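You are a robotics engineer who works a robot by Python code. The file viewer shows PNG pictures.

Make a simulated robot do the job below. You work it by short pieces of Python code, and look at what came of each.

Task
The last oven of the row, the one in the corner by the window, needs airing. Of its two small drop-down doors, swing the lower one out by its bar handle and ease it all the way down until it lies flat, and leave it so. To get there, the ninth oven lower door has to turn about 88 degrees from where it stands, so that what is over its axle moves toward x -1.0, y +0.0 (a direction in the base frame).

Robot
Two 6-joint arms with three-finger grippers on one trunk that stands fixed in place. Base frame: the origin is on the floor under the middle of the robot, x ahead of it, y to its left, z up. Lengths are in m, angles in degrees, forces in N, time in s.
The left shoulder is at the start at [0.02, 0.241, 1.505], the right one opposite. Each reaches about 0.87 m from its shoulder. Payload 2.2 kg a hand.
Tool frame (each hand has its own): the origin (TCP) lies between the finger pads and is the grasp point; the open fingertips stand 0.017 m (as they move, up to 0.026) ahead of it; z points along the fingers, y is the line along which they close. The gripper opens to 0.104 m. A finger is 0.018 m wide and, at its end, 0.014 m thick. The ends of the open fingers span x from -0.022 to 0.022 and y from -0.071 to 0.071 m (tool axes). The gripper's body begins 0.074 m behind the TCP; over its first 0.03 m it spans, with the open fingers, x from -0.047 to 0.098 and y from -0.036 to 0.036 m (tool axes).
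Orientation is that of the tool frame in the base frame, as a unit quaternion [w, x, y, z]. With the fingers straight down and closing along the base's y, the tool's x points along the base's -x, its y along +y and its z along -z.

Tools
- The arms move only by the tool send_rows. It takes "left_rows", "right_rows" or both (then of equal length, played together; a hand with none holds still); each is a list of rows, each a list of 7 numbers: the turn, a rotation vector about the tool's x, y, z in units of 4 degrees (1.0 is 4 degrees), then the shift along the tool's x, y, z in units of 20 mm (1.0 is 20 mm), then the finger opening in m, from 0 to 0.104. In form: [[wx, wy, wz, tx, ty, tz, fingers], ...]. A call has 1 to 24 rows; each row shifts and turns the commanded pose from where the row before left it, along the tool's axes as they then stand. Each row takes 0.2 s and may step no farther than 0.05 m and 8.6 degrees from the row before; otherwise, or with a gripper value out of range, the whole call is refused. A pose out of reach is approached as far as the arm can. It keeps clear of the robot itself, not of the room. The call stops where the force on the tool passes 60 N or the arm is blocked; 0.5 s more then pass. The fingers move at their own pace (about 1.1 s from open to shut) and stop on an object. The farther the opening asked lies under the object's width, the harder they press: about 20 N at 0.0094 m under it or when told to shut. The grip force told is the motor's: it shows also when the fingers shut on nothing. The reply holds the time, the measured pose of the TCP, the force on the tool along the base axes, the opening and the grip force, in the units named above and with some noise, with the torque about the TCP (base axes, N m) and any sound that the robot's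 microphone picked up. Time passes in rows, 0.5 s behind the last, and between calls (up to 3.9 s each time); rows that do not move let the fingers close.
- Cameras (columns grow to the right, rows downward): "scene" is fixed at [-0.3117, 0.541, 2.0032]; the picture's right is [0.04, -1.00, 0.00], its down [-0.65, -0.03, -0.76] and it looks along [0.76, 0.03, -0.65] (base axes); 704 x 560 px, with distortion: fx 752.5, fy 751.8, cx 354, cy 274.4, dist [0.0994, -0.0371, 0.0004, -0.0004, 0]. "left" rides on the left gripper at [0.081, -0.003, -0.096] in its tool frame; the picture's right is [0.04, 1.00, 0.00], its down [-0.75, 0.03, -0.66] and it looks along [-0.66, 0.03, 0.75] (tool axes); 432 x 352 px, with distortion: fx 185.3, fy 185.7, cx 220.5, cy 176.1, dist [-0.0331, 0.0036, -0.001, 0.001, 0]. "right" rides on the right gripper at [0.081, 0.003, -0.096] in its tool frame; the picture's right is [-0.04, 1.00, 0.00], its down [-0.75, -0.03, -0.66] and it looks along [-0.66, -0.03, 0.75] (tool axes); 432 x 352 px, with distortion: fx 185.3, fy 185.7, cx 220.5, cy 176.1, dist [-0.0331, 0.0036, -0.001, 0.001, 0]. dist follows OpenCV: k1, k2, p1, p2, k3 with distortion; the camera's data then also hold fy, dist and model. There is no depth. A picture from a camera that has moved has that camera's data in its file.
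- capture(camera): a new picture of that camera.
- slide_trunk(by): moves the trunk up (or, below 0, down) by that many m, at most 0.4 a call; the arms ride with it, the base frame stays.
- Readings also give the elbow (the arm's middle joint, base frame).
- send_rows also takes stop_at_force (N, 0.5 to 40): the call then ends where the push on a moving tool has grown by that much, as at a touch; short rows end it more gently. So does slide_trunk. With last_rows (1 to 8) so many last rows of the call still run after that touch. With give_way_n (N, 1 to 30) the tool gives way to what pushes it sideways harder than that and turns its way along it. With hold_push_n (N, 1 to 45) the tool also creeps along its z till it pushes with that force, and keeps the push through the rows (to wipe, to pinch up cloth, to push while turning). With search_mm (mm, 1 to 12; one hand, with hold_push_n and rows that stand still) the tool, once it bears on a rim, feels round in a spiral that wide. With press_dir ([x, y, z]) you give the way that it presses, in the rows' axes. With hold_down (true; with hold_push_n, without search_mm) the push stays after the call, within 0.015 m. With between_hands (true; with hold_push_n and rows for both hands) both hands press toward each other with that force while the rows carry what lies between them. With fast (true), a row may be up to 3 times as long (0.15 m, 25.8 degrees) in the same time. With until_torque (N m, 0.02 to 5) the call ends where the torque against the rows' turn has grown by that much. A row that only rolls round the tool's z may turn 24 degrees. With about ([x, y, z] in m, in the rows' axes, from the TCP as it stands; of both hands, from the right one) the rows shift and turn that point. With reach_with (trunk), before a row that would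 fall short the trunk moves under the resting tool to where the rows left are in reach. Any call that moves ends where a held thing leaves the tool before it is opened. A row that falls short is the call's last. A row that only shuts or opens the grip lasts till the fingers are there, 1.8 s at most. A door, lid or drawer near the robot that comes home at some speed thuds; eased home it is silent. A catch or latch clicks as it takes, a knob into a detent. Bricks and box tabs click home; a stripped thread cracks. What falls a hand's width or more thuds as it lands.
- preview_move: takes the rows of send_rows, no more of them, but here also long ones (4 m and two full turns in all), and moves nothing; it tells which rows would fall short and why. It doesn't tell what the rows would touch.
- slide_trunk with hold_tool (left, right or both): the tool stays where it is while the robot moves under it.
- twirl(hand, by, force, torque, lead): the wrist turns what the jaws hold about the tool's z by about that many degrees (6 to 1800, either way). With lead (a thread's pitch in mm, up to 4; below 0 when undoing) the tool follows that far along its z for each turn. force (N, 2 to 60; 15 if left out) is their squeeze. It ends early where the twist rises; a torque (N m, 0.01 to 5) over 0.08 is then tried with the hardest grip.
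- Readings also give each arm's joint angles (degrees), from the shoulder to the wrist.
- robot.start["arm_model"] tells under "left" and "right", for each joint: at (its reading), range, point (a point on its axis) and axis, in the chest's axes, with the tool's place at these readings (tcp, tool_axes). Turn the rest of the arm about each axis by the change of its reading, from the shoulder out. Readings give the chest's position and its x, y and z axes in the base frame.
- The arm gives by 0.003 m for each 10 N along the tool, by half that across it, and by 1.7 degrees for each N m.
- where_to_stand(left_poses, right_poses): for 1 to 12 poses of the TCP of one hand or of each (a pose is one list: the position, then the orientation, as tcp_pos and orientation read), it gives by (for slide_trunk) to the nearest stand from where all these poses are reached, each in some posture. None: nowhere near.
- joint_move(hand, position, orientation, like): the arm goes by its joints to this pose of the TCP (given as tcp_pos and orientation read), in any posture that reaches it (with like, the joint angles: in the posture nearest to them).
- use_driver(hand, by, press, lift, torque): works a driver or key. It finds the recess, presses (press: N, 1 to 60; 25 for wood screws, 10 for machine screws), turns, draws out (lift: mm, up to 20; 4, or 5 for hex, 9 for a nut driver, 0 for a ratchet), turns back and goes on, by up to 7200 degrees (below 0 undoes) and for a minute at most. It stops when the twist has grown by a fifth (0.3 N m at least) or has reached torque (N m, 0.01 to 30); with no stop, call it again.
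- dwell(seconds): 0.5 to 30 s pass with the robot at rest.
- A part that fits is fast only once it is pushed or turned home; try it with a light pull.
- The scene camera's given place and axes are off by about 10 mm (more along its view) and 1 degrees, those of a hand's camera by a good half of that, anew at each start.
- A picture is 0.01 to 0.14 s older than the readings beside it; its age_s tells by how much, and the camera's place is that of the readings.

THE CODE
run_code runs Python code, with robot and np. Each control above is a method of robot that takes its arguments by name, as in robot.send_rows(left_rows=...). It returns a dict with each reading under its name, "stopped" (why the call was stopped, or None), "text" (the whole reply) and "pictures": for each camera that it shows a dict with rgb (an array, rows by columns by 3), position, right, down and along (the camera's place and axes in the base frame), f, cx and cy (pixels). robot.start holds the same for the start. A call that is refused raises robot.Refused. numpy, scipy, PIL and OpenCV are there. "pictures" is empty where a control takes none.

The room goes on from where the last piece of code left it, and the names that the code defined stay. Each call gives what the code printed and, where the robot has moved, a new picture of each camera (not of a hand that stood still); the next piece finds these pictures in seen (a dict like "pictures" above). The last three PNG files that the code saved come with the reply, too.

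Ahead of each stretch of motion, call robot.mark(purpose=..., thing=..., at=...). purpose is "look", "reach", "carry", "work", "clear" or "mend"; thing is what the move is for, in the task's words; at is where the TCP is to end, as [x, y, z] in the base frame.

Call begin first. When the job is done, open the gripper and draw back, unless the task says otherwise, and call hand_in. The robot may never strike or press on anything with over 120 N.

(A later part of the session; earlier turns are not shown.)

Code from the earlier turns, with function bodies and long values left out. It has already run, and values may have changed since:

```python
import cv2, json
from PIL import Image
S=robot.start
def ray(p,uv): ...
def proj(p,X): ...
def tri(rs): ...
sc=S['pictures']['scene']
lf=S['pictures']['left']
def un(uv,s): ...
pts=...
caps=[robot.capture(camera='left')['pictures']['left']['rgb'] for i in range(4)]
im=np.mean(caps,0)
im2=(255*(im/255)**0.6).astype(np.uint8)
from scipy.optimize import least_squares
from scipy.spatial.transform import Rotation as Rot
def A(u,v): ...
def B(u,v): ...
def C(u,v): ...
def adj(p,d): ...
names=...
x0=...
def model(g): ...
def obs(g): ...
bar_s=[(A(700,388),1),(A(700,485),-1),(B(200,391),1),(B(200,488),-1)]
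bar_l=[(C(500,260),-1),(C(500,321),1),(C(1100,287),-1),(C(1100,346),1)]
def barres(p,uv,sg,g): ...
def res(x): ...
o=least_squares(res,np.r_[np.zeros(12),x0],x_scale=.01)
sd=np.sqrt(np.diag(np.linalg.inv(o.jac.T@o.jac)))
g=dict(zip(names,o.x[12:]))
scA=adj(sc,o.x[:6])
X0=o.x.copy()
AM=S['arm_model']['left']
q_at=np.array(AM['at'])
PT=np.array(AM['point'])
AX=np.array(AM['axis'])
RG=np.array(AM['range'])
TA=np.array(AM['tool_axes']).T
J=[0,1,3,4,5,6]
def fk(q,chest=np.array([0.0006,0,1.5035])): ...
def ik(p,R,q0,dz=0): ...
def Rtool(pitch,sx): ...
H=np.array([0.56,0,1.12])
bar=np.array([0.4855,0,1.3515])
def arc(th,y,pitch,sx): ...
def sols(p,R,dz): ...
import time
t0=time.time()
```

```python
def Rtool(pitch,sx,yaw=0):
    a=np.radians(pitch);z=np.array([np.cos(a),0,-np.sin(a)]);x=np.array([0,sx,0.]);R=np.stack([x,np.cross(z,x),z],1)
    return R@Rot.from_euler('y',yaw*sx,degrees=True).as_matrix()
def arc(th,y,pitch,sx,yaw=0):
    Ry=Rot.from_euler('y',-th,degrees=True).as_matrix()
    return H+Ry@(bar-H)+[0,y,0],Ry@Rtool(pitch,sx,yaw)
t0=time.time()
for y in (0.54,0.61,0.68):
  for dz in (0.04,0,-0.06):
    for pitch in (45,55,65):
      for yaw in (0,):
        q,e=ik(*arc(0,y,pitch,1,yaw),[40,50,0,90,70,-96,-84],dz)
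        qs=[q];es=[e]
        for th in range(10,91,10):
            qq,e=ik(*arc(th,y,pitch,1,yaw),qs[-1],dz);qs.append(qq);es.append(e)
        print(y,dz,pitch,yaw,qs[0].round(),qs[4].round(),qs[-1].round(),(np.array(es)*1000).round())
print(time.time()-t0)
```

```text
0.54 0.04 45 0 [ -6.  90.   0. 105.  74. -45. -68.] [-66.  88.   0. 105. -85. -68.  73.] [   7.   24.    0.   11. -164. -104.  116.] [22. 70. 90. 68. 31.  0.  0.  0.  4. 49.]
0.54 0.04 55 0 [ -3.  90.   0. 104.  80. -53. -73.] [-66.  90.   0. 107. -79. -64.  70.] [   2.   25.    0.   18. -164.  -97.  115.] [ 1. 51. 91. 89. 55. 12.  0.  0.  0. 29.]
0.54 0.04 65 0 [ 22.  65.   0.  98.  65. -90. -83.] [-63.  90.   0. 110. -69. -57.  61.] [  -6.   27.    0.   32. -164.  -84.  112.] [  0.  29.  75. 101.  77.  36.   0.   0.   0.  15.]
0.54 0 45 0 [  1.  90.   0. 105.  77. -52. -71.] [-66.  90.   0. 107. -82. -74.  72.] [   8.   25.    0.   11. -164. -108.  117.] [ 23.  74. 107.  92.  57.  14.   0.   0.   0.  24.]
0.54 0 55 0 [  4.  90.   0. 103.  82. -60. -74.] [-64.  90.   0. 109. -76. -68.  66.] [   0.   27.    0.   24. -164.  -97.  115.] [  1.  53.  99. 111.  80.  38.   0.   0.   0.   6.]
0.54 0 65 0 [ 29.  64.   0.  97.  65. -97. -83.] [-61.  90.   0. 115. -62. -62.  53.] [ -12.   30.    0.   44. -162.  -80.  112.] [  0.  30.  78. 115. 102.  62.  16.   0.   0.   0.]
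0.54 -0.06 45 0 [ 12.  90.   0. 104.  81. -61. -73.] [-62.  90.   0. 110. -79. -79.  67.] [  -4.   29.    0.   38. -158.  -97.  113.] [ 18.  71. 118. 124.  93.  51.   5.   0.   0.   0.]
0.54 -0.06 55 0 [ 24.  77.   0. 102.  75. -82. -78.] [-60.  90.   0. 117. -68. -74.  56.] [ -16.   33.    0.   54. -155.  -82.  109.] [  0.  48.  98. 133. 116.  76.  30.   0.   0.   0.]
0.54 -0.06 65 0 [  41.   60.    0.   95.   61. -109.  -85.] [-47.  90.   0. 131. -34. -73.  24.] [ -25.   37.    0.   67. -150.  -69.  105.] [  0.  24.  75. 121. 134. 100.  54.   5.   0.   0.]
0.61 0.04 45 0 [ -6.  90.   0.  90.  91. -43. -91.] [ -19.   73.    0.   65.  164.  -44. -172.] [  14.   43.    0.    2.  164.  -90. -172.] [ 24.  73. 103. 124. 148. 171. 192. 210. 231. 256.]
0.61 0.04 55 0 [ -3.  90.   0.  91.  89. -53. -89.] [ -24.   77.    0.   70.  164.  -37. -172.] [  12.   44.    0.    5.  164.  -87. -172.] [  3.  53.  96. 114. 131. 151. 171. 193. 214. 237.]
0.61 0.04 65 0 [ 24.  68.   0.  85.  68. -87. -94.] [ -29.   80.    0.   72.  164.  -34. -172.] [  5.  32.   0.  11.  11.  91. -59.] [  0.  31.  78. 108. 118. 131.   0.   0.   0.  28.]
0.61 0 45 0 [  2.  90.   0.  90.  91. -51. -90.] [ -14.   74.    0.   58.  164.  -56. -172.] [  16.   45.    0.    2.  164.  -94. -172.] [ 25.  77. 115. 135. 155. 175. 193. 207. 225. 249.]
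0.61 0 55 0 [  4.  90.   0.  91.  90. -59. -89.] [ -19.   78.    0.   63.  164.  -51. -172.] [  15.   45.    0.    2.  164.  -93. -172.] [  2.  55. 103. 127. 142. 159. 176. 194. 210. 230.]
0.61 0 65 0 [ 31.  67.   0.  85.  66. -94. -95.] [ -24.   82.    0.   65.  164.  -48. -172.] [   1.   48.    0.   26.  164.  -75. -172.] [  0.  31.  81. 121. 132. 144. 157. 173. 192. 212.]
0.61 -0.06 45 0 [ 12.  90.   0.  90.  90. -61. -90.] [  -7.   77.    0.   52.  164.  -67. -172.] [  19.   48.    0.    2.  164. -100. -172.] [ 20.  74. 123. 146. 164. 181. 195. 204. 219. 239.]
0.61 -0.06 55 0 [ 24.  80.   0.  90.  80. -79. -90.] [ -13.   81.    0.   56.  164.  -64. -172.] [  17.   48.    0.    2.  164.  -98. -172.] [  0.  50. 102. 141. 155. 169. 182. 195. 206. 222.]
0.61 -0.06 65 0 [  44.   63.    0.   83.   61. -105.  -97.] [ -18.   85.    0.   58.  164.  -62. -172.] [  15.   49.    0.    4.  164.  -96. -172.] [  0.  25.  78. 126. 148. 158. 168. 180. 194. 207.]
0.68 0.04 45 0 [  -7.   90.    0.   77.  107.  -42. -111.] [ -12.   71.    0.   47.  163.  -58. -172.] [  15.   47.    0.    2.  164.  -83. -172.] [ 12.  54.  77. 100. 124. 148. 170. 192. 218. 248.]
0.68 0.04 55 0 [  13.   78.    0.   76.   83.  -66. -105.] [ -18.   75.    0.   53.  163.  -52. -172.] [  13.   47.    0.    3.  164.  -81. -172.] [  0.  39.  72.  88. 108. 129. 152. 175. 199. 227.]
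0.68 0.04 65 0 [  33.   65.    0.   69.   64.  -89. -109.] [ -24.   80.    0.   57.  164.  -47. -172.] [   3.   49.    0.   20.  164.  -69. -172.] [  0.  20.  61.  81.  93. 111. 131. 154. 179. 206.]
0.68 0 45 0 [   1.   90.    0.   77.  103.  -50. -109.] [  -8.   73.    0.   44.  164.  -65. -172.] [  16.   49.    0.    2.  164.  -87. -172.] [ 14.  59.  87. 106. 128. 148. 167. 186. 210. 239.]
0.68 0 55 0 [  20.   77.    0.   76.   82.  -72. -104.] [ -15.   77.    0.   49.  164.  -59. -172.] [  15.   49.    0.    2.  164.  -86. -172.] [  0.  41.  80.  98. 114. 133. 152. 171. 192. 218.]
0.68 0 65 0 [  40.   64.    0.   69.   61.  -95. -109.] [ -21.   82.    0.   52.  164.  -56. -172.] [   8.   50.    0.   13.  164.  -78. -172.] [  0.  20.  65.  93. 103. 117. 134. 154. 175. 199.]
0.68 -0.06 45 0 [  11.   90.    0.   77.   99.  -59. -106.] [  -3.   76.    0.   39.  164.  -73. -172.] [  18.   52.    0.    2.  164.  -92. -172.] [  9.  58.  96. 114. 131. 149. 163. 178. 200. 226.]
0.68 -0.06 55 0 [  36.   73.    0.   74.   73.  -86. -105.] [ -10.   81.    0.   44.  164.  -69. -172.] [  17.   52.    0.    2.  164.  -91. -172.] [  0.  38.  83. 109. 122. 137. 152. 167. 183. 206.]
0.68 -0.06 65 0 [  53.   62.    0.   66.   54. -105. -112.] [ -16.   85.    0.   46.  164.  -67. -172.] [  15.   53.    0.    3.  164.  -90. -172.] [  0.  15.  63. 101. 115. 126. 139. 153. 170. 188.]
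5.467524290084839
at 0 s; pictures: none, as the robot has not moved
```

```python
print(Rtool(50,1,30).round(2))
t0=time.time()
for y in (0.54,0.57):
  for dz in (0.04,0):
    for pitch in (35,45,55,65):
      for yaw in (25,35,45):
        best=None
        for q in sols(*arc(0,y,pitch,1,yaw),dz):
            qs=[q];es=[0]
            for th in range(10,91,10):
                qq,e=ik(*arc(th,y,pitch,1,yaw),qs[-1],dz);qs.append(qq);es.append(e)
            st=np.abs(np.diff(qs,axis=0)).max()
            if best is None or sum(es)+st*1e-4<best[0]:best=(sum(es)+st*1e-4,qs,es,st)
        if best:
            _,qs,es,st=best
            print(y,dz,pitch,yaw,qs[0][J].round(),qs[3][J].round(),qs[-1][J].round(),(np.array(es)*1000).round(),round(st))
print(time.time()-t0)
```

```text
[[-0.32  0.77  0.56]
 [ 0.87  0.    0.5 ]
 [ 0.38  0.64 -0.66]]
0.54 0.04 35 25 [-15.  90. 120.  21. -59. -20.] [-56.  90. 123. -47. -78.  43.] [  11.   17.   11. -141. -103.  121.] [ 0. 25. 29. 15.  0.  0.  0.  0.  0. 38.] 34
0.54 0.04 35 35 [-35. 121. 121.  20. -63.  17.] [-45.  76. 126. -42. -75.  25.] [  12.   14.   11. -133. -101.  121.] [ 0.  1.  7.  0.  0.  0.  0.  0.  0. 24.] 35
0.54 0.04 35 45 [  9.  43. 119. -10. -88. -59.] [-30.  54. 125. -44. -73.   2.] [  14.   13.   11. -126.  -99.  120.] [0. 0. 0. 0. 0. 0. 0. 0. 0. 9.] 44
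0.54 0.04 45 25 [-23. 110. 118.  36. -52. -13.] [-52.  90. 126. -35. -76.  31.] [  10.   18.   11. -145.  -99.  117.] [ 0. 22. 36. 29.  4.  0.  0.  0.  0. 19.] 41
0.54 0.04 45 35 [-33. 126. 118.  34. -58.   7.] [-49.  90. 128. -27. -81.  26.] [  11.   15.   11. -137.  -98.  116.] [ 0.  0. 12.  8.  0.  0.  0.  0.  0.  7.] 48
0.54 0.04 45 45 [ 14.  41. 117.  -8. -95. -71.] [-30.  61. 128. -31. -78.  -5.] [   4.   14.   29. -127.  -89.  106.] [0. 0. 0. 0. 0. 0. 0. 0. 0. 0.] 36
0.54 0.04 55 25 [ 15.  59. 113.  31. -92. -69.] [-45.  90. 128. -20. -74.  17.] [   4.   19.   19. -147.  -92.  111.] [ 0. 13. 37. 39. 21.  0.  0.  0.  0.  0.] 46
0.54 0.04 55 35 [-34. 132. 114.  49. -53.  -5.] [-43.  90. 130. -15. -80.  14.] [  -3.   17.   37. -136.  -82.  101.] [ 0.  0. 12. 16.  1.  0.  0.  0.  0.  0.] 36
0.54 0.04 55 45 [  20.   37.  113.   -9. -103.  -83.] [-29.  67. 130. -19. -83. -11.] [  -5.   15.   46. -125.  -78.   92.] [0. 0. 0. 0. 0. 0. 0. 0. 0. 0.] 27
0.54 0.04 65 25 [  25.   50.  108.   26. -106.  -82.] [-37.  90. 130.  -2. -74.   1.] [ -11.   21.   46. -142.  -73.   98.] [ 0.  0. 30. 43. 34.  6.  0.  0.  0.  0.] 37
0.54 0.04 65 35 [-36. 138. 109.  66. -50. -19.] [-37.  90. 131.  -1. -80.   1.] [ -12.   19.   53. -131.  -69.   89.] [ 0.  0.  8. 19. 11.  0.  0.  0.  0.  0.] 30
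0.54 0.04 65 45 [  25.   34.  109.  -12. -109.  -94.] [-26.  70. 131.  -8. -86. -20.] [ -12.   16.   58. -121.  -68.   80.] [0. 0. 0. 0. 0. 0. 0. 0. 0. 0.] 27
0.54 0 35 35 [-25. 117. 122.  25. -64.   6.] [-48.  90. 130. -34. -87.  32.] [   9.   16.   21. -133. -101.  117.] [ 0. 10. 21. 14.  0.  0.  0.  0.  0.  0.] 42
0.54 0 35 45 [ 13.  46. 121.  -6. -93. -62.] [-34.  69. 131. -35. -83.   9.] [   1.   14.   41. -124.  -91.  106.] [0. 0. 0. 0. 0. 0. 0. 0. 0. 0.] 31
0.54 0 45 25 [  8.  73. 118.  35. -80. -53.] [-46.  90. 130. -30. -81.  25.] [   1.   19.   30. -143.  -94.  110.] [ 0. 29. 49. 47. 26.  0.  0.  0.  0.  0.] 37
0.54 0 45 35 [-26. 124. 119.  40. -59.  -2.] [-43.  90. 132. -23. -86.  21.] [  -4.   17.   44. -133.  -86.  103.] [ 0.  6. 24. 24.  8.  0.  0.  0.  0.  0.] 34
0.54 0 45 45 [-34. 137. 118.  43. -64.  11.] [-40.  90. 133. -18. -91.  18.] [  -7.   15.   53. -123.  -82.   95.] [0. 0. 0. 1. 0. 0. 0. 0. 0. 0.] 26
0.54 0 55 25 [-20. 121. 114.  60. -50. -28.] [-38.  90. 133. -13. -80.  10.] [ -11.   21.   50. -140.  -79.  100.] [ 0. 17. 46. 55. 41. 11.  0.  0.  0.  0.] 35
0.54 0 55 35 [-27. 132. 115.  55. -54. -13.] [-36.  90. 134. -10. -85.   8.] [ -12.   19.   57. -130.  -75.   92.] [ 0.  0. 22. 30. 20.  0.  0.  0.  0.  0.] 29
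0.54 0 55 45 [-34. 141. 115.  55. -60.  -2.] [-35.  90. 134.  -7. -91.   7.] [ -13.   17.   63. -120.  -73.   84.] [0. 0. 0. 5. 0. 0. 0. 0. 0. 0.] 24
0.54 0 65 25 [  31.   50.  108.   26. -111.  -85.] [-28.  90. 133.   7. -80.  -5.] [ -19.   24.   63. -135.  -66.   91.] [ 0.  2. 37. 56. 52. 28.  0.  0.  0.  0.] 40
0.54 0 65 35 [-29. 138. 110.  71. -52. -26.] [-29.  90. 134.   5. -85.  -4.] [ -19.   21.   68. -125.  -64.   81.] [ 0.  0. 15. 31. 28.  9.  0.  0.  0.  0.] 34
0.54 0 65 45 [-35. 146. 110.  68. -57. -16.] [-30.  90. 134.   4. -91.  -4.] [ -18.   19.   72. -115.  -65.   72.] [0. 0. 0. 6. 4. 0. 0. 0. 0. 0.] 27
0.57 0.04 35 35 [-31. 112. 118.  18. -61.   7.] [-53.  90. 122. -38. -82.  40.] [  12.   17.   11. -132.  -98.  123.] [ 0. 11. 17.  6.  0.  0.  0.  0.  0. 29.] 30
0.57 0.04 35 45 [  7.  51. 116.  -5. -84. -54.] [-35.  65. 123. -40. -75.  13.] [  14.   15.   11. -125.  -96.  122.] [ 0.  0.  0.  0.  0.  0.  0.  0.  0. 14.] 41
0.57 0.04 45 25 [ -3.  81. 114.  36. -66. -46.] [-52.  90. 121. -37. -74.  35.] [   9.   20.   11. -144.  -97.  119.] [ 0. 32. 47. 39. 13.  0.  0.  0.  0. 26.] 35
0.57 0.04 45 35 [-31. 119. 115.  33. -57.  -2.] [-49.  90. 124. -28. -80.  28.] [  11.   18.   11. -136.  -95.  117.] [ 0.  9. 23. 19.  0.  0.  0.  0.  0. 12.] 44
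0.57 0.04 45 45 [ 13.  48. 114.  -2. -92. -67.] [-38.  77. 126. -26. -80.  12.] [  11.   16.   16. -128.  -91.  113.] [0. 0. 0. 0. 0. 0. 0. 0. 0. 0.] 46
0.57 0.04 55 25 [-24. 115. 110.  54. -48. -29.] [-46.  90. 124. -22. -72.  19.] [   8.   21.   11. -147.  -93.  115.] [ 0. 22. 48. 50. 30.  0.  0.  0.  0.  6.] 49
0.57 0.04 55 35 [-32. 126. 111.  48. -53. -12.] [-43.  90. 126. -16. -78.  15.] [   1.   19.   29. -136.  -84.  106.] [ 0.  2. 24. 27. 12.  0.  0.  0.  0.  0.] 37
0.57 0.04 55 45 [-39. 136. 111.  48. -59.  -0.] [-41.  90. 127. -12. -84.  13.] [  -3.   17.   42. -124.  -78.   96.] [0. 0. 0. 3. 0. 0. 0. 0. 0. 0.] 29
0.57 0.04 65 25 [-29. 125. 104.  72. -45. -39.] [-37.  90. 125.  -2. -71.   2.] [  -8.   23.   40. -143.  -74.  102.] [ 0.  8. 41. 55. 44. 14.  0.  0.  0.  0.] 35
0.57 0.04 65 35 [-34. 133. 106.  65. -50. -25.] [-37.  90. 127.  -1. -78.   1.] [ -10.   21.   49. -131.  -70.   93.] [ 0.  0. 19. 30. 22.  0.  0.  0.  0.  0.] 28
0.57 0.04 65 45 [-40. 141. 107.  62. -56. -14.] [-36.  90. 128.  -1. -84.   1.] [ -10.   19.   55. -120.  -68.   83.] [0. 0. 0. 5. 0. 0. 0. 0. 0. 0.] 26
0.57 0 35 35 [-20. 106. 119.  24. -63.  -7.] [-48.  90. 125. -35. -86.  35.] [  14.   18.   11. -133. -102.  122.] [ 0. 21. 32. 25.  3.  0.  0.  0.  0.  4.] 48
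0.57 0 35 45 [-33. 126. 118.  28. -69.  15.] [-45.  90. 127. -27. -91.  30.] [   3.   17.   35. -123.  -91.  110.] [0. 0. 8. 4. 0. 0. 0. 0. 0. 0.] 31
0.57 0 45 25 [ -3.  90. 115.  43. -64. -43.] [-47.  90. 125. -32. -79.  28.] [  11.   21.   11. -144. -100.  119.] [ 0. 39. 60. 58. 35.  0.  0.  0.  0.  0.] 52
0.57 0 45 35 [-22. 116. 116.  39. -59. -11.] [-43.  90. 127. -24. -84.  23.] [  -1.   20.   38. -132.  -87.  107.] [ 0. 17. 36. 36. 18.  0.  0.  0.  0.  0.] 31
0.57 0 45 45 [-32. 130. 116.  40. -64.   4.] [-40.  90. 129. -18. -90.  19.] [  -5.   18.   49. -122.  -81.   98.] [ 0.  0. 10. 13.  0.  0.  0.  0.  0.  0.] 30
0.57 0 55 25 [-17. 114. 110.  60. -52. -36.] [-38.  90. 128. -14. -78.  12.] [  -8.   24.   44. -140.  -80.  104.] [ 0. 27. 57. 67. 52. 19.  0.  0.  0.  0.] 32
0.57 0 55 35 [-25. 125. 112.  54. -55. -20.] [-36.  90. 129. -10. -84.   9.] [ -11.   22.   53. -129.  -75.   95.] [ 0.  7. 33. 42. 31.  4.  0.  0.  0.  0.] 37
0.57 0 55 45 [-33. 135. 112.  52. -61.  -7.] [-35.  90. 130.  -7. -89.   8.] [ -11.   20.   60. -118.  -73.   86.] [ 0.  0.  9. 17.  9.  0.  0.  0.  0.  0.] 26
0.57 0 65 25 [  30.   54.  104.   31. -107.  -85.] [-28.  90. 128.   7. -77.  -6.] [ -17.   27.   59. -135.  -67.   95.] [ 0. 10. 47. 68. 64. 37.  0.  0.  0.  0.] 35
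0.57 0 65 35 [-28. 133. 107.  70. -53. -32.] [-29.  90. 129.   5. -84.  -5.] [ -17.   24.   65. -124.  -65.   84.] [ 0.  0. 26. 43. 40. 19.  0.  0.  0.  0.] 26
0.57 0 65 45 [-34. 140. 107.  66. -58. -20.] [-30.  90. 130.   4. -89.  -4.] [ -17.   22.   69. -113.  -65.   74.] [ 0.  0.  3. 18. 16.  0.  0.  0.  0.  0.] 34
31.583837270736694
at 0 s; pictures: none, as the robot has not moved
```

```python
for y in (0.53,0.55):
  for dz in (0,0.04):
    for yaw in (45,50,55):
      for pitch in (20,30,40,55,70):
        q,e=ik(*arc(0,y,pitch,1,yaw),[14,41,0,117,-8,-95,-71],dz)
        qs=[q];es=[e]
        for th in range(5,91,5):
            qq,e=ik(*arc(th,y,pitch,1,yaw),qs[-1],dz);qs.append(qq);es.append(e)
        qs=np.array(qs)
        print(y,dz,'yaw',yaw,'pitch',pitch,qs.min(0)[J].round(),qs.max(0)[J].round(),round(max(es)*1000),round(np.abs(np.diff(qs,axis=0)).max()))
```

```text
0.53 0 yaw 45 pitch 20 [ -31.   12.   11. -123. -108.  -46.] [ 18.  57. 129. -16. -67. 129.] 3 32
0.53 0 yaw 45 pitch 30 [ -33.   13.   35. -124.  -96.  -58.] [ 11.  64. 132. -10. -65. 112.] 0 19
0.53 0 yaw 45 pitch 40 [ -36.   14.   48. -124.  -98.  -70.] [ 17.  72. 134.  -6. -63. 100.] 0 15
0.53 0 yaw 45 pitch 55 [ -39.   16.   64. -121. -108.  -87.] [ 25.  90. 136.   1. -60.  83.] 1 20
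0.53 0 yaw 45 pitch 70 [ -41.   18.   77. -112. -115. -104.] [ 32.  90. 136.   9. -56.  64.] 6 29
0.53 0 yaw 50 pitch 20 [ -28.   11.   29. -119. -101.  -51.] [ 10.  48. 128. -24. -69. 121.] 0 21
0.53 0 yaw 50 pitch 30 [ -30.   12.   42. -120.  -93.  -62.] [ 14.  52. 131. -20. -67. 107.] 0 15
0.53 0 yaw 50 pitch 40 [ -32.   13.   53. -120.  -98.  -74.] [ 18.  56. 132. -16. -65.  96.] 0 13
0.53 0 yaw 50 pitch 55 [ -34.   15.   67. -116. -107.  -91.] [ 26.  61. 134. -10. -62.  78.] 0 13
0.53 0 yaw 50 pitch 70 [ -35.   17.   78. -107. -114. -107.] [ 32.  64. 135.  -5. -59.  60.] 0 13
0.53 0 yaw 55 pitch 20 [ -25.   11.   39. -115.  -97.  -54.] [ 12.  41. 127. -32. -71. 115.] 0 16
0.53 0 yaw 55 pitch 30 [ -27.   12.   49. -116.  -91.  -66.] [ 15.  43. 129. -29. -69. 103.] 0 13
0.53 0 yaw 55 pitch 40 [ -29.   12.   57. -115.  -97.  -77.] [ 19.  46. 131. -25. -68.  92.] 0 12
0.53 0 yaw 55 pitch 55 [ -31.   14.   69. -111. -105.  -93.] [ 26.  49. 132. -21. -65.  74.] 0 11
0.53 0 yaw 55 pitch 70 [ -31.   15.   79. -103. -111. -109.] [ 31.  51. 133. -17. -62.  55.] 0 11
0.53 0.04 yaw 45 pitch 20 [ -29.   11.   11. -124. -105.  -44.] [ 16.  48. 125. -21. -63. 130.] 28 28
0.53 0.04 yaw 45 pitch 30 [ -31.   12.   11. -126. -101.  -55.] [ 15.  53. 127. -14. -62. 123.] 15 21
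0.53 0.04 yaw 45 pitch 40 [ -34.   12.   11. -128.  -99.  -67.] [ 14.  57. 129. -10. -60. 117.] 1 35
0.53 0.04 yaw 45 pitch 55 [ -36.   14.   47. -125. -103.  -84.] [ 20.  62. 131.  -5. -57.  91.] 0 15
0.53 0.04 yaw 45 pitch 70 [ -37.   16.   64. -118. -112. -101.] [ 28.  65. 132.  -0. -54.  72.] 0 13
0.53 0.04 yaw 50 pitch 20 [ -26.   10.   11. -120. -103.  -48.] [ 17.  41. 124. -28. -65. 130.] 20 28
0.53 0.04 yaw 50 pitch 30 [ -28.   11.   11. -121. -100.  -59.] [ 16.  44. 126. -23. -64. 123.] 8 28
0.53 0.04 yaw 50 pitch 40 [ -30.   11.   29. -123.  -93.  -70.] [ 14.  47. 128. -20. -63. 108.] 0 21
0.53 0.04 yaw 50 pitch 55 [ -32.   13.   51. -120. -103.  -87.] [ 21.  50. 130. -15. -60.  87.] 0 14
0.53 0.04 yaw 50 pitch 70 [ -33.   15.   66. -113. -110. -103.] [ 27.  52. 131. -12. -57.  68.] 0 12
0.53 0.04 yaw 55 pitch 20 [ -24.   10.   11. -116. -101.  -50.] [ 18.  35. 122. -35. -68. 130.] 11 23
0.53 0.04 yaw 55 pitch 30 [ -26.   10.   13. -118.  -99.  -62.] [ 16.  38. 124. -31. -67. 121.] 0 32
0.53 0.04 yaw 55 pitch 40 [ -27.   11.   37. -118.  -93.  -73.] [ 15.  40. 126. -29. -66. 103.] 0 17
0.53 0.04 yaw 55 pitch 55 [ -29.   12.   54. -115. -101.  -89.] [ 21.  42. 128. -25. -63.  83.] 0 13
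0.53 0.04 yaw 55 pitch 70 [ -30.   13.   67. -109. -107. -104.] [ 27.  43. 129. -22. -60.  64.] 0 11
0.55 0 yaw 45 pitch 20 [ -32.   14.   11. -122. -106.  -41.] [ 18.  66. 128. -12. -68. 130.] 6 29
0.55 0 yaw 45 pitch 30 [ -35.   15.   31. -124.  -96.  -53.] [ 10.  78. 130.  -6. -67. 114.] 0 20
0.55 0 yaw 45 pitch 40 [ -43.   16.   46. -123.  -95.  -66.] [ 16.  90. 132.  -1. -64. 102.] 3 23
0.55 0 yaw 45 pitch 55 [ -49.   18.   62. -119. -106.  -85.] [ 25.  90. 133.   9. -61.  84.] 9 30
0.55 0 yaw 45 pitch 70 [ -48.   21.   75. -110. -115. -103.] [ 33.  90. 133.  17. -57.  66.] 11 29
0.55 0 yaw 50 pitch 20 [ -29.   13.   23. -118. -101.  -47.] [ 13.  55. 127. -20. -70. 124.] 0 24
0.55 0 yaw 50 pitch 30 [ -31.   14.   40. -119.  -92.  -58.] [ 12.  61. 129. -15. -68. 109.] 0 16
0.55 0 yaw 50 pitch 40 [ -34.   15.   51. -118.  -96.  -70.] [ 17.  67. 131. -11. -67.  97.] 0 14
0.55 0 yaw 50 pitch 55 [ -36.   17.   65. -114. -106.  -88.] [ 25.  75. 133.  -4. -63.  80.] 0 16
0.55 0 yaw 50 pitch 70 [ -37.   19.   77. -106. -113. -105.] [ 32.  81. 133.   2. -59.  61.] 0 17
0.55 0 yaw 55 pitch 20 [ -26.   13.   36. -114.  -96.  -51.] [ 11.  47. 125. -28. -72. 117.] 0 17
0.55 0 yaw 55 pitch 30 [ -28.   13.   47. -114.  -91.  -62.] [ 15.  51. 128. -24. -71. 105.] 0 14
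0.55 0 yaw 55 pitch 40 [ -30.   14.   55. -114.  -96.  -74.] [ 19.  54. 129. -20. -69.  93.] 0 12
0.55 0 yaw 55 pitch 55 [ -32.   16.   67. -109. -104.  -91.] [ 25.  58. 131. -15. -66.  76.] 0 12
0.55 0 yaw 55 pitch 70 [ -32.   18.   77. -101. -110. -107.] [ 31.  60. 132. -11. -62.  57.] 0 13
0.55 0.04 yaw 45 pitch 20 [ -29.   13.   11. -123. -103.  -40.] [ 16.  55. 123. -18. -65. 131.] 31 24
0.55 0.04 yaw 45 pitch 30 [ -32.   13.   11. -125. -100.  -51.] [ 15.  60. 126. -11. -63. 124.] 18 24
0.55 0.04 yaw 45 pitch 40 [ -35.   14.   11. -127.  -97.  -63.] [ 14.  66. 128.  -6. -61. 118.] 4 32
0.55 0.04 yaw 45 pitch 55 [ -38.   16.   45. -125. -102.  -81.] [ 19.  74. 129.  -0. -58.  94.] 0 16
0.55 0.04 yaw 45 pitch 70 [ -39.   18.   62. -117. -111.  -99.] [ 28.  79. 130.   5. -54.  74.] 0 16
0.55 0.04 yaw 50 pitch 20 [ -27.   12.   11. -119. -102.  -44.] [ 17.  47. 122. -25. -67. 131.] 22 32
0.55 0.04 yaw 50 pitch 30 [ -29.   12.   11. -121.  -98.  -56.] [ 16.  51. 125. -19. -65. 124.] 10 25
0.55 0.04 yaw 50 pitch 40 [ -31.   13.   24. -123.  -92.  -67.] [ 13.  54. 126. -15. -64. 111.] 0 24
0.55 0.04 yaw 50 pitch 55 [ -33.   15.   49. -120. -101.  -84.] [ 20.  59. 128. -10. -61.  89.] 0 14
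0.55 0.04 yaw 50 pitch 70 [ -34.   17.   64. -112. -109. -101.] [ 27.  61. 129.  -6. -57.  70.] 0 12
0.55 0.04 yaw 55 pitch 20 [ -24.   11.   11. -115.  -99.  -47.] [ 18.  41. 121. -32. -69. 131.] 13 20
0.55 0.04 yaw 55 pitch 30 [ -26.   12.   11. -117.  -97.  -59.] [ 17.  44. 123. -27. -68. 123.] 2 32
0.55 0.04 yaw 55 pitch 40 [ -28.   13.   34. -117.  -92.  -70.] [ 14.  46. 125. -24. -66. 105.] 0 18
0.55 0.04 yaw 55 pitch 55 [ -30.   14.   52. -114. -100.  -86.] [ 20.  49. 126. -20. -64.  85.] 0 13
0.55 0.04 yaw 55 pitch 70 [ -30.   16.   65. -107. -107. -102.] [ 26.  50. 127. -17. -60.  65.] 0 11
at 0 s; pictures: none, as the robot has not moved
```

```python
GY,PITCH,YAW=0.54,35,50
pg,Rg=arc(0,GY,PITCH,1,YAW)
u=Rtool(PITCH,1,0)[:,2]
def quat(R):
    q=Rot.from_matrix(R).as_quat();return [float(v) for v in (q[3],*q[:3])]
def Rq(q): return Rot.from_quat([*q[1:],q[0]]).as_matrix()
hand=np.array([[x,y,z] for x in(-.022,.022) for y in(-.075,.075) for z in(.02,-.04)]+[[x,y,z] for x in(-.047,.1) for y in(-.04,.04) for z in(-.074,-.12)])
for name,pp in [('a',pg-0.06*Rg[:,2]-0.04*u),('b',pg-0.12*Rg[:,2]),('c',pg-0.10*Rg[:,2]-0.04*u)]:
    q1,e=ik(pp,Rg,[14,41,0,117,-8,-95,-71]);print(name,pp.round(3),q1.round(1),e)
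    p0=fk(q_at)[0]
    for s in np.linspace(0,1,11):
        p,R,P=fk(q_at+(q1-q_at)*s);h=hand@R.T+p;i=h[:,0].argmax()
        d=(pp-p0)/np.linalg.norm(pp-p0)
        print(round(s,1),p.round(3),'z',R[:,2].round(2),'front',h[i].round(3),'wrist',P[5].round(3),'off',np.linalg.norm(np.cross(p-p0,d)).round(3))
```

```text
a [0.421 0.494 1.397] [  14.8   41.5    0.   136.   -15.3 -110.   -69.1] 1.4810256779020859e-08
0.0 [0.394 0.489 1.596] z [ 0.  0. -1.] front [0.441 0.529 1.67 ] wrist [0.394 0.489 1.808] off 0.0
0.1 [0.366 0.544 1.54 ] z [-0.08  0.09 -0.99] front [0.429 0.565 1.658] wrist [0.384 0.524 1.751] off 0.065
0.2 [0.347 0.585 1.486] z [-0.13  0.2  -0.97] front [0.421 0.584 1.599] wrist [0.375 0.543 1.692] off 0.111
0.3 [0.341 0.61  1.436] z [-0.13  0.3  -0.94] front [0.417 0.585 1.544] wrist [0.368 0.546 1.636] off 0.139
0.4 [0.347 0.622 1.392] z [-0.07  0.41 -0.91] front [0.418 0.572 1.496] wrist [0.363 0.535 1.585] off 0.147
0.5 [0.364 0.619 1.359] z [ 0.03  0.5  -0.86] front [0.437 0.653 1.358] wrist [0.359 0.512 1.543] off 0.138
0.6 [0.387 0.604 1.34 ] z [ 0.16  0.58 -0.8 ] front [0.464 0.626 1.346] wrist [0.354 0.481 1.51 ] off 0.116
0.7 [0.41  0.579 1.336] z [ 0.3   0.63 -0.71] front [0.489 0.591 1.35 ] wrist [0.347 0.445 1.487] off 0.086
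0.8 [0.427 0.55  1.346] z [ 0.42  0.68 -0.6 ] front [0.504 0.554 1.371] wrist [0.338 0.406 1.474] off 0.054
0.9 [0.432 0.52  1.369] z [ 0.5   0.72 -0.48] front [0.505 0.52  1.403] wrist [0.326 0.367 1.471] off 0.026
1.0 [0.421 0.494 1.397] z [ 0.53  0.77 -0.37] front [0.488 0.495 1.441] wrist [0.309 0.332 1.475] off 0.0
b [0.422 0.448 1.396] [  18.6   20.2    0.   137.8  -34.5 -107.4  -87.6] 1.9790433383614936e-12
0.0 [0.394 0.489 1.596] z [ 0.  0. -1.] front [0.441 0.529 1.67 ] wrist [0.394 0.489 1.808] off 0.0
0.1 [0.365 0.553 1.531] z [-0.08  0.09 -0.99] front [0.428 0.572 1.649] wrist [0.381 0.534 1.742] off 0.084
0.2 [0.349 0.596 1.466] z [-0.11  0.19 -0.98] front [0.421 0.591 1.58 ] wrist [0.372 0.556 1.673] off 0.143
0.3 [0.349 0.618 1.405] z [-0.08  0.29 -0.95] front [0.42  0.587 1.515] wrist [0.366 0.556 1.607] off 0.178
0.4 [0.364 0.621 1.354] z [ 0.    0.39 -0.92] front [0.435 0.657 1.348] wrist [0.363 0.538 1.55 ] off 0.187
0.5 [0.389 0.606 1.319] z [ 0.13  0.47 -0.87] front [0.467 0.627 1.32 ] wrist [0.361 0.505 1.504] off 0.174
0.6 [0.419 0.577 1.304] z [ 0.28  0.54 -0.79] front [0.499 0.585 1.313] wrist [0.359 0.463 1.473] off 0.145
0.7 [0.445 0.54  1.31 ] z [ 0.43  0.59 -0.69] front [0.523 0.539 1.329] wrist [0.354 0.416 1.456] off 0.109
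0.8 [0.457 0.503 1.333] z [ 0.53  0.64 -0.56] front [0.532 0.498 1.361] wrist [0.345 0.368 1.452] off 0.072
0.9 [0.45  0.472 1.365] z [ 0.56  0.7  -0.44] front [0.521 0.467 1.402] wrist [0.331 0.324 1.459] off 0.038
1.0 [0.422 0.448 1.396] z [ 0.53  0.77 -0.37] front [0.49  0.449 1.44 ] wrist [0.311 0.286 1.474] off 0.0
c [0.4   0.463 1.411] [  18.    31.8    0.   141.6  -24.8 -114.7  -80.9] 2.4732516337821927e-09
0.0 [0.394 0.489 1.596] z [ 0.  0. -1.] front [0.441 0.529 1.67 ] wrist [0.394 0.489 1.808] off 0.0
0.1 [0.363 0.547 1.535] z [-0.09  0.09 -0.99] front [0.427 0.566 1.652] wrist [0.382 0.527 1.746] off 0.073
0.2 [0.343 0.586 1.477] z [-0.14  0.2  -0.97] front [0.418 0.582 1.588] wrist [0.373 0.544 1.682] off 0.125
0.3 [0.338 0.609 1.423] z [-0.13  0.31 -0.94] front [0.415 0.578 1.529] wrist [0.366 0.544 1.623] off 0.155
0.4 [0.348 0.615 1.378] z [-0.06  0.42 -0.91] front [0.421 0.63  1.424] wrist [0.361 0.527 1.571] off 0.163
0.5 [0.368 0.605 1.347] z [ 0.06  0.51 -0.86] front [0.445 0.631 1.344] wrist [0.356 0.497 1.529] off 0.153
0.6 [0.394 0.582 1.332] z [ 0.21  0.58 -0.79] front [0.473 0.595 1.337] wrist [0.35 0.46 1.5 ] off 0.129
0.7 [0.416 0.551 1.336] z [ 0.35  0.63 -0.69] front [0.496 0.554 1.35 ] wrist [0.341 0.418 1.483] off 0.098
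0.8 [0.428 0.517 1.355] z [ 0.47  0.67 -0.57] front [0.505 0.514 1.38 ] wrist [0.328 0.375 1.477] off 0.067
0.9 [0.423 0.487 1.383] z [ 0.53  0.72 -0.46] front [0.496 0.484 1.418] wrist [0.311 0.335 1.48 ] off 0.035
1.0 [0.4   0.463 1.411] z [ 0.53  0.77 -0.37] front [0.467 0.465 1.456] wrist [0.288 0.301 1.489] off 0.0
at 0 s; pictures: none, as the robot has not moved
```

```python
def handpts(w):
    o=w/2
    return np.array([[x,s*y,z] for x in(-.022,0,.022) for s in (-1,1) for y,z in((o,.026),(o+.014,.026),(o+.019,0),(o,0),(o+.022,-.02),(max(o+.022,.05),-.045))]+[[x,y,z] for x in(-.047,0,.05,.1) for y in(-.038,.038) for z in(-.074,-.1,-.13)])
def clear(h):
    d1=np.hypot(h[:,0]-.4855,h[:,2]-1.3515)-.013;d2=np.hypot(h[:,0]-.4855,h[:,2]-1.668)-.015
    return d1.min(),d2.min(),(.539-h[:,0]).min()
for pp,pi_,ya in [((.41,.53,1.42),35,50),((.40,.53,1.43),35,50),((.40,.54,1.41),35,50),((.41,.52,1.42),35,50),((.41,.52,1.44),35,50),((.40,.52,1.42),35,50),((.41,.54,1.405),35,50),((.405,.53,1.41),35,50)]:
    pp=np.array(pp);R1=Rtool(pi_,1,ya)
    q1,e=ik(pp,R1,[14,41,0,117,-8,-95,-71]);cl=[];zs=[];off=[]
    for s in np.linspace(0,1,41):
        p,R,P=fk(q_at+(q1-q_at)*s);cl.append(clear(handpts(.104)@R.T+p));zs.append(p[2]);d=(pp-p0)/np.linalg.norm(pp-p0);off.append(np.linalg.norm(np.cross(p-p0,d)))
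    print(pp,q1.round(1),round(e,4),np.min(cl,0).round(3),'sink',round(pp[2]-min(zs),3),round(max(off),3))
```

```text
[0.41 0.53 1.42] [   9.9   67.1    0.   135.8    7.2 -108.4  -46.6] 0.0 [0.036 0.029 0.061] sink 0.039 0.108
[0.4  0.53 1.43] [   7.2   76.8    0.   137.6   15.  -107.6  -37.3] 0.0 [0.056 0.029 0.073] sink 0.032 0.097
[0.4  0.54 1.41] [  -3.4   89.9    0.   136.4   20.  -100.6  -21.6] 0.002 [0.056 0.029 0.073] sink 0.016 0.09
[0.41 0.52 1.42] [  12.6   60.3    0.   136.6    2.  -110.9  -53.4] 0.0 [0.027 0.029 0.058] sink 0.046 0.117
[0.41 0.52 1.44] [  16.8   60.2    0.   136.5    3.5 -113.   -56.1] 0.0 [0.04  0.029 0.058] sink 0.05 0.115
[0.4  0.52 1.42] [   9.4   66.9    0.   138.3    6.9 -110.7  -46.2] 0.0 [0.038 0.029 0.07 ] sink 0.04 0.109
[0.41  0.54  1.405] [   3.3   74.8    0.   134.8   10.9 -103.7  -37. ] 0.0 [0.035 0.029 0.063] sink 0.027 0.101
[0.405 0.53  1.41 ] [   5.9   70.9    0.   136.6    8.8 -107.   -41.2] 0.0 [0.035 0.029 0.067] sink 0.033 0.105
at 0 s; pictures: none, as the robot has not moved
```

```python
pp=np.array([.41,.53,1.42])
q1,e=ik(pp,Rg,[14,41,0,117,-8,-95,-71])
robot.mark(purpose="reach",thing="bar handle of the ninth oven's lower door",at=[0.4855,0.54,1.3515])
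r=robot.joint_move(hand='left',position=pp.tolist(),orientation=quat(Rg),like=q1.tolist())
print(r['text'])
```

```text
t: 3.1
left_tcp_pos: [0.4104, 0.5304, 1.4196]
left_orientation: [0.03, 0.429, 0.707, 0.561]
left_ft_force: [-0.2, -0.1, -0.5]
left_wrist_torque: [-0.02, 0.02, -0.02]
left_width: 0.1039
left_finger_force: 0.0
left_joint angles: [-12.8, 114.0, 0.0, 135.7, 32.3, -91.0, 0.5]
left_elbow: [0.0825, 0.5567, 1.6352]
right_tcp_pos: [0.5162, -0.242, 1.1154]
right_orientation: [0.0, -0.001, 1.0, 0.0]
right_ft_force: [0.3, 0.5, -0.2]
right_wrist_torque: [0.0, 0.03, 0.02]
right_width: 0.1037
right_finger_force: 0.1
right_joint angles: [29.5, 0.0, 0.0, 85.7, 0.0, -115.2, 0.0]
right_elbow: [0.214, -0.2423, 1.2233]
trunk travel left (down, up): [-0.697, 0.045]
chest position: [0.0006, -0.0, 1.5035]
chest axes: [[1.0, 0.0, -0.0009], [0.0, 1.0, -0.0001], [0.0009, 0.0001, 1.0]]
at 3 s; pictures: scene, left
```

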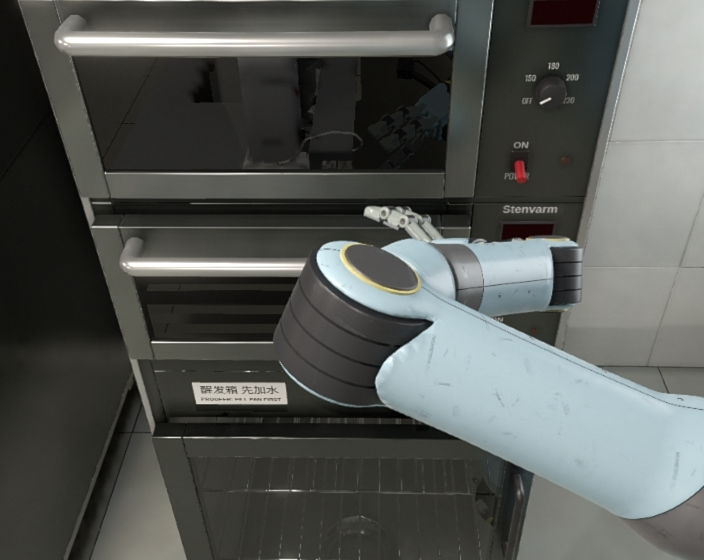

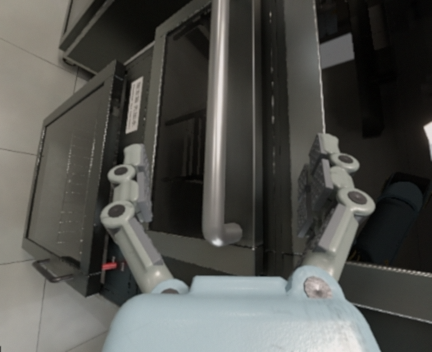

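```python
R1=r
cs=[robot.capture(camera='left')['pictures']['left'] for i in range(5)]
l1=dict(cs[0])
for k in ['position','right','down','along']: l1[k]=np.mean([c[k] for c in cs],0)
im=np.mean([c['rgb'] for c in cs],0);im1=(255*(im/255)**0.6).astype(np.uint8)
def adjh(p,d):
    # same mount error as for the first picture, carried along with the camera
    M0=np.stack([lf['right'],lf['down'],lf['along']],1);M=np.stack([p['right'],p['down'],p['along']],1);T=M@M0.T
    return adj(p,np.r_[T@d[:3],T@d[3:]])
l1A=adjh(l1,X0[6:12])
big=cv2.resize(im1[:320,60:340],None,fx=4,fy=4,interpolation=cv2.INTER_CUBIC)
Image.fromarray(big).save('a.png')
for i,(X,_,_) in enumerate(obs(g)):
    uv=(proj(l1A,X)[0]-[60,0]+.5)*4-.5
    print(i,uv.round())
    cv2.circle(big,tuple(int(v) for v in uv),3,(255,0,0),-1);cv2.putText(big,str(i),tuple(int(v)+4 for v in uv),0,.5,(255,255,0))
W,_=model(g)
for y in np.arange(.48,.9,.02):
    uv=(proj(l1A,W(g['hx'],y,g['hz']))[0]-[60,0]+.5)*4-.5;cv2.circle(big,tuple(int(v) for v in uv),3,(0,160,0),-1)
Image.fromarray(big).save('b.png')
```

```text
0 [ 747. 1088.]
1 [ 749. -199.]
2 [285. 973.]
3 [369.  99.]
4 [ 782. 1064.]
5 [ 775. -132.]
6 [748. 959.]
7 [ 749. -129.]
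8 [317. 292.]
9 [294. 505.]
10 [249. 522.]
11 [273. 320.]
12 [  96. 1172.]
13 [210. 225.]
14 [336. 901.]
15 [404. 123.]
16 [ 308. 1110.]
17 [ 160. 1046.]
18 [1046.  998.]
19 [ 963. -281.]
at 3 s; pictures: a.png, b.png
```

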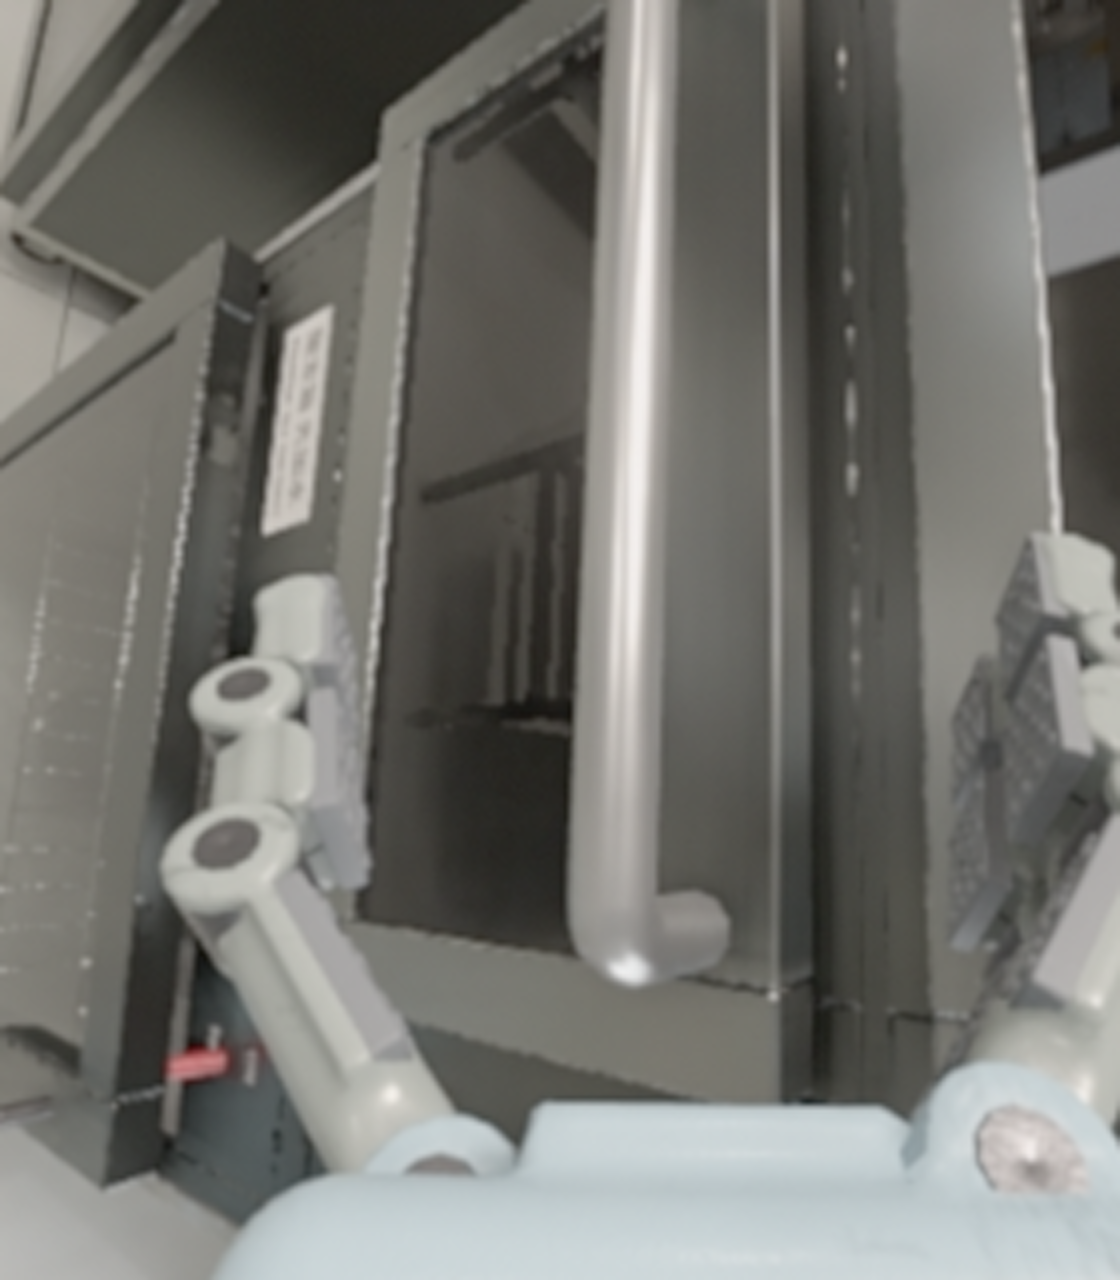

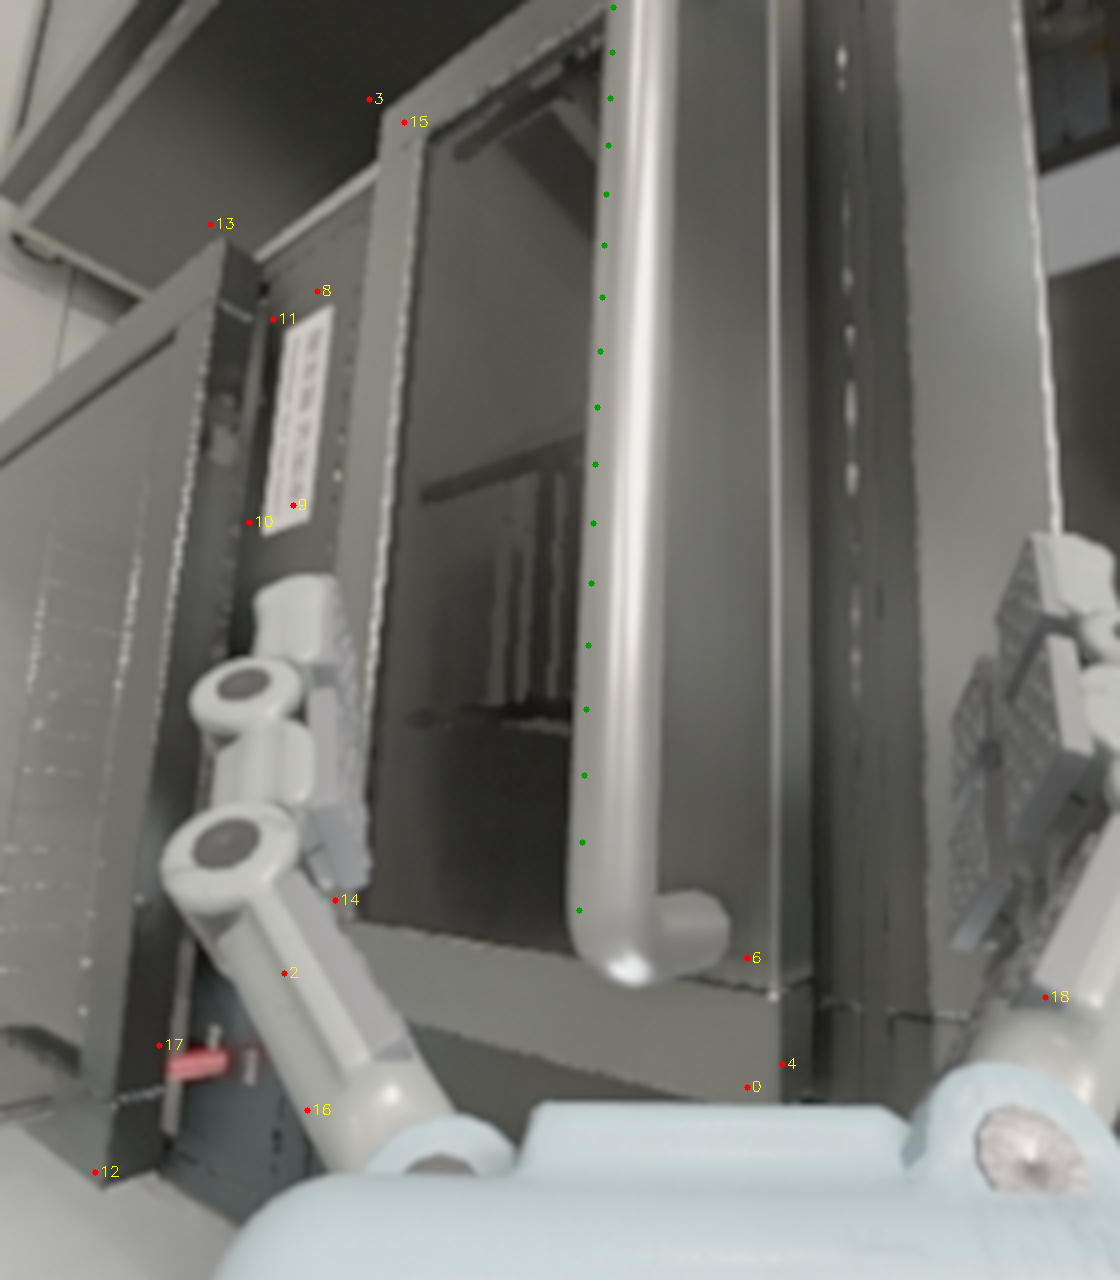

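```python
def D(u,v): return np.array(un((u,v),4))+[60,0]
o1={3:D(384,110),6:D(774,995),8:D(333,305),9:D(309,520),10:D(262,536),11:D(286,330),12:D(104,1188),13:D(222,236),14:D(352,921),15:D(420,141),17:D(170,1067)}
bar_1=[(D(604,100),-1),(D(675,100),1),(D(583,500),-1),(D(667,500),1),(D(570,820),-1),(D(659,820),1)]
print([round(barres(l1A,uv,0,g),1) for uv,sg in bar_1])
sgn=np.sign(barres(l1A,bar_1[1][0],0,g)-barres(l1A,bar_1[0][0],0,g))
bar_1=[(uv,s*sgn) for uv,s in bar_1]
def res2(x):
    g=dict(zip(names,x[12:-3]));l=adj(adjh(l1,x[6:12]),np.r_[0,0,0,x[-3:]]);ob=obs(g)
    r=list(res(x[:-3]))+list(x[-3:]/np.radians(.15))
    for i,uv in o1.items(): r+=list((proj(l,ob[i][0])[0]-uv)/.6)
    r+=[barres(l,uv,sg,g)/.5 for uv,sg in bar_1]
    for uv in [D(773,100),D(774,500)]: r.append(barres(l,uv,0,dict(g,hx=g['xf'],hz=g['zT']))/.6)
    for uv in [D(1024,100),D(1055,500)]: r.append(barres(l,uv,0,dict(g,hx=g['xf'],hz=g['uwz']))/.8)
    return np.array(r)
o=least_squares(res2,np.r_[X0,0,0,0],x_scale=.01)
sd=np.sqrt(np.diag(np.linalg.inv(o.jac.T@o.jac)))
print(o.cost,o.x[:12].round(4),o.x[-3:].round(4));print(o.fun.round(1))
for n,v,s in zip(names,o.x[12:],sd[12:]):print(n,round(v,4),round(s,4))
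g=dict(zip(names,o.x[12:-3]));X1=o.x.copy();scA=adj(sc,X1[:6])
W,_=model(g);print(W(g['hx'],.54,g['hz']))
l1A=adjh(l1,X1[6:12]);oo,d=ray(l1A,D(698,925));print('post',oo+d*(g['xf']-oo[0])/d[0])
```

```text
[np.float64(-1.6), np.float64(17.6), np.float64(-2.8), np.float64(17.7), np.float64(-2.9), np.float64(17.4)]
44.73958527749263 [ 0.0059 -0.0116 -0.0046  0.0229 -0.0089 -0.0038 -0.002  -0.0071 -0.      0.0019 -0.0073 -0.0032] [-0.0021 -0.0002  0.0019]
[ 0.6 -1.2 -0.5  1.6 -0.6 -0.3 -0.5 -1.8 -0.   0.2 -0.9 -0.4  0.1  0.9  0.1 -0.9  0.1 -1.4  0.4 -0.3 -0.1  0.1  0.   0.1  1.3  0.4 -0.  -0.3  0.8 -1.4  1.5
 -0.1 -1.7  0.2  0.1 -0.7  2.9 -1.1 -0.2  1.3  0.6  0.7 -0.  -0.4 -0.2  1.   0.4  0.2 -0.1  0.2 -0.2  0.1  0.5  0.4  0.9  0.7 -0.3  0.3  1.  -0.9  0.  -1.2
  0.7  0.1  0.6  0.5 -0.5  0.4 -0.1 -1.3 -1.   0.5 -0.1  0.6 -2.1  2.5  0.3 -1.  -0.5 -2.2 -0.5  1.1 -0.1  1.2 -0.4  0.3 -0.9 -0.5 -0.1  0.3 -0.8  0.1 -0.8
  0.2 -1.9  2.  -0.1 -0.8 -0.1  0.7  0.4  1.3  0.3 -0.6 -0.9 -0.2 -0.8 -0.1 -0.2 -0.1  0.   0.8  0.6  0.6  0.   0.1 -0.3  0.5  0.2 -1.3  0.3 -0.8  0.9 -0.3
 -0.5  0.6 -0.3  0.5 -0.6 -0.7 -0.1  0.2]
yaw 0.0031 0.0037
xf 0.5349 0.0041
yR 0.4135 0.0019
yL 0.9389 0.0035
zT 1.3838 0.0036
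zB 1.1219 0.0057
th 0.0288 0.0009
st 0.0403 0.0006
xl 0.5684 0.0046
lyL 0.863 0.0032
lyR 0.701 0.0018
lzT 1.0294 0.0068
lzB 0.9723 0.0073
xp 0.5323 0.0044
pyR 0.2626 0.0035
pyL 0.94 0.004
pz 0.9285 0.0078
wz 1.1605 0.0054
hx 0.4807 0.0041
hz 1.3566 0.0042
hr 0.0128 0.0003
sx 0.5324 0.0047
sy 0.3535 0.0025
s1z 1.1533 0.0062
s2z 0.9988 0.0076
uwz 1.471 0.003
[0.48088148 0.5398153  1.35657042]
post [0.53493254 0.47250334 1.35503852]
at 3 s; pictures: none, as the robot has not moved
```

```python
pc=np.array(R1['left_tcp_pos']);Rc=Rq(R1['left_orientation'])
for t,uv in [((.009,-.052,.017),D(332,577)),((.022,.052,.017),D(1031,535)),((.004,.052,.017),D(998,620)),((-.004,.052,.017),D(985,655)),((-.022,.052,.017),D(953,718))]:
    print(proj(l1,pc+Rc@t)[0].round(1),proj(l1A,pc+Rc@t)[0].round(1),uv)
def rows_through(poses,p,R):
    rows=[]
    for pn,Rn,w in poses:
        rv=np.degrees(Rot.from_matrix(R.T@Rn).as_rotvec())/4;t=R.T@(pn-p)/.02
        rows.append([float(v) for v in (*rv,*t,w)]);p,R=pn,Rn
    return rows
bar=np.array([.481,0,1.3566]);H=np.array([.555,0,1.127])
poses=[(*arc(th,GY,PITCH,1,YAW),.05) for th in range(0,91,6)]
print(robot.preview_move(left_rows=rows_through(poses,pc,Rc))['text'])
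q=np.array(R1['left_joint angles'])
for p,R,w in poses:
    q,e=ik(p,R,q);print(p.round(3),q.round(),round(e,4))
```

```text
[146.9 144.3] [157.3 145.7] [142.625 143.875]
[295.8 133.2] [305.1 134.5] [317.375 133.375]
[288.5 155. ] [297.2 155.8] [309.125 154.625]
[285.7 163.5] [294.  164.2] [305.875 163.375]
[279.9 180.7] [287.7 181. ] [297.875 179.125]
left hand would fall short: row 7, 8, 9, 10, 11, 12, 13, 14, 15, 16 (row 7: joint 1, 5 at its end (1 is at the shoulder); short by 0.003 m and 1.0 degrees; another posture of the arm reaches the last pose; with reach_with the robot looks for a place from which the rows are in reach)
[0.481 0.54  1.357] [-38. 139.   0. 120.  36. -73.  26.] 0.0
[0.457 0.54  1.348] [-38. 132.   0. 125.  27. -81.  31.] 0.0
[0.435 0.54  1.336] [-40. 125.   0. 129.  17. -89.  35.] 0.0
[0.414 0.54  1.322] [-43. 120.   0. 131.   8. -96.  39.] 0.0
[0.394 0.54  1.307] [ -49.  117.    0.  132.   -0. -102.   46.] 0.0
[0.376 0.54  1.289] [ -58.  120.    0.  131.   -4. -108.   57.] 0.0
[0.36  0.54  1.269] [ -66.  123.    0.  129.   -5. -114.   69.] 0.0038
[0.346 0.54  1.248] [ -66.  114.    0.  129.  -16. -112.   67.] 0.0247
[0.335 0.54  1.226] [ -66.  104.    0.  129.  -28. -108.   64.] 0.0454
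[0.326 0.54  1.202] [ -66.   95.    0.  127.  -39. -103.   64.] 0.0659
[0.319 0.54  1.178] [-30.  29.   0. 107. -89. -68.  44.] 0.0
[0.315 0.54  1.153] [-27.  25.   0.  98. -97. -69.  55.] 0.0
[0.314 0.54  1.128] [ -23.   21.    0.   89. -105.  -71.   67.] 0.0
[0.315 0.54  1.102] [ -18.   18.    0.   79. -111.  -75.   78.] 0.0
[0.319 0.54  1.077] [ -11.   16.    0.   66. -116.  -81.   89.] 0.0
[0.325 0.54  1.053] [  -3.   14.    0.   51. -119.  -87.  100.] 0.0
at 3 s; pictures: scene
```

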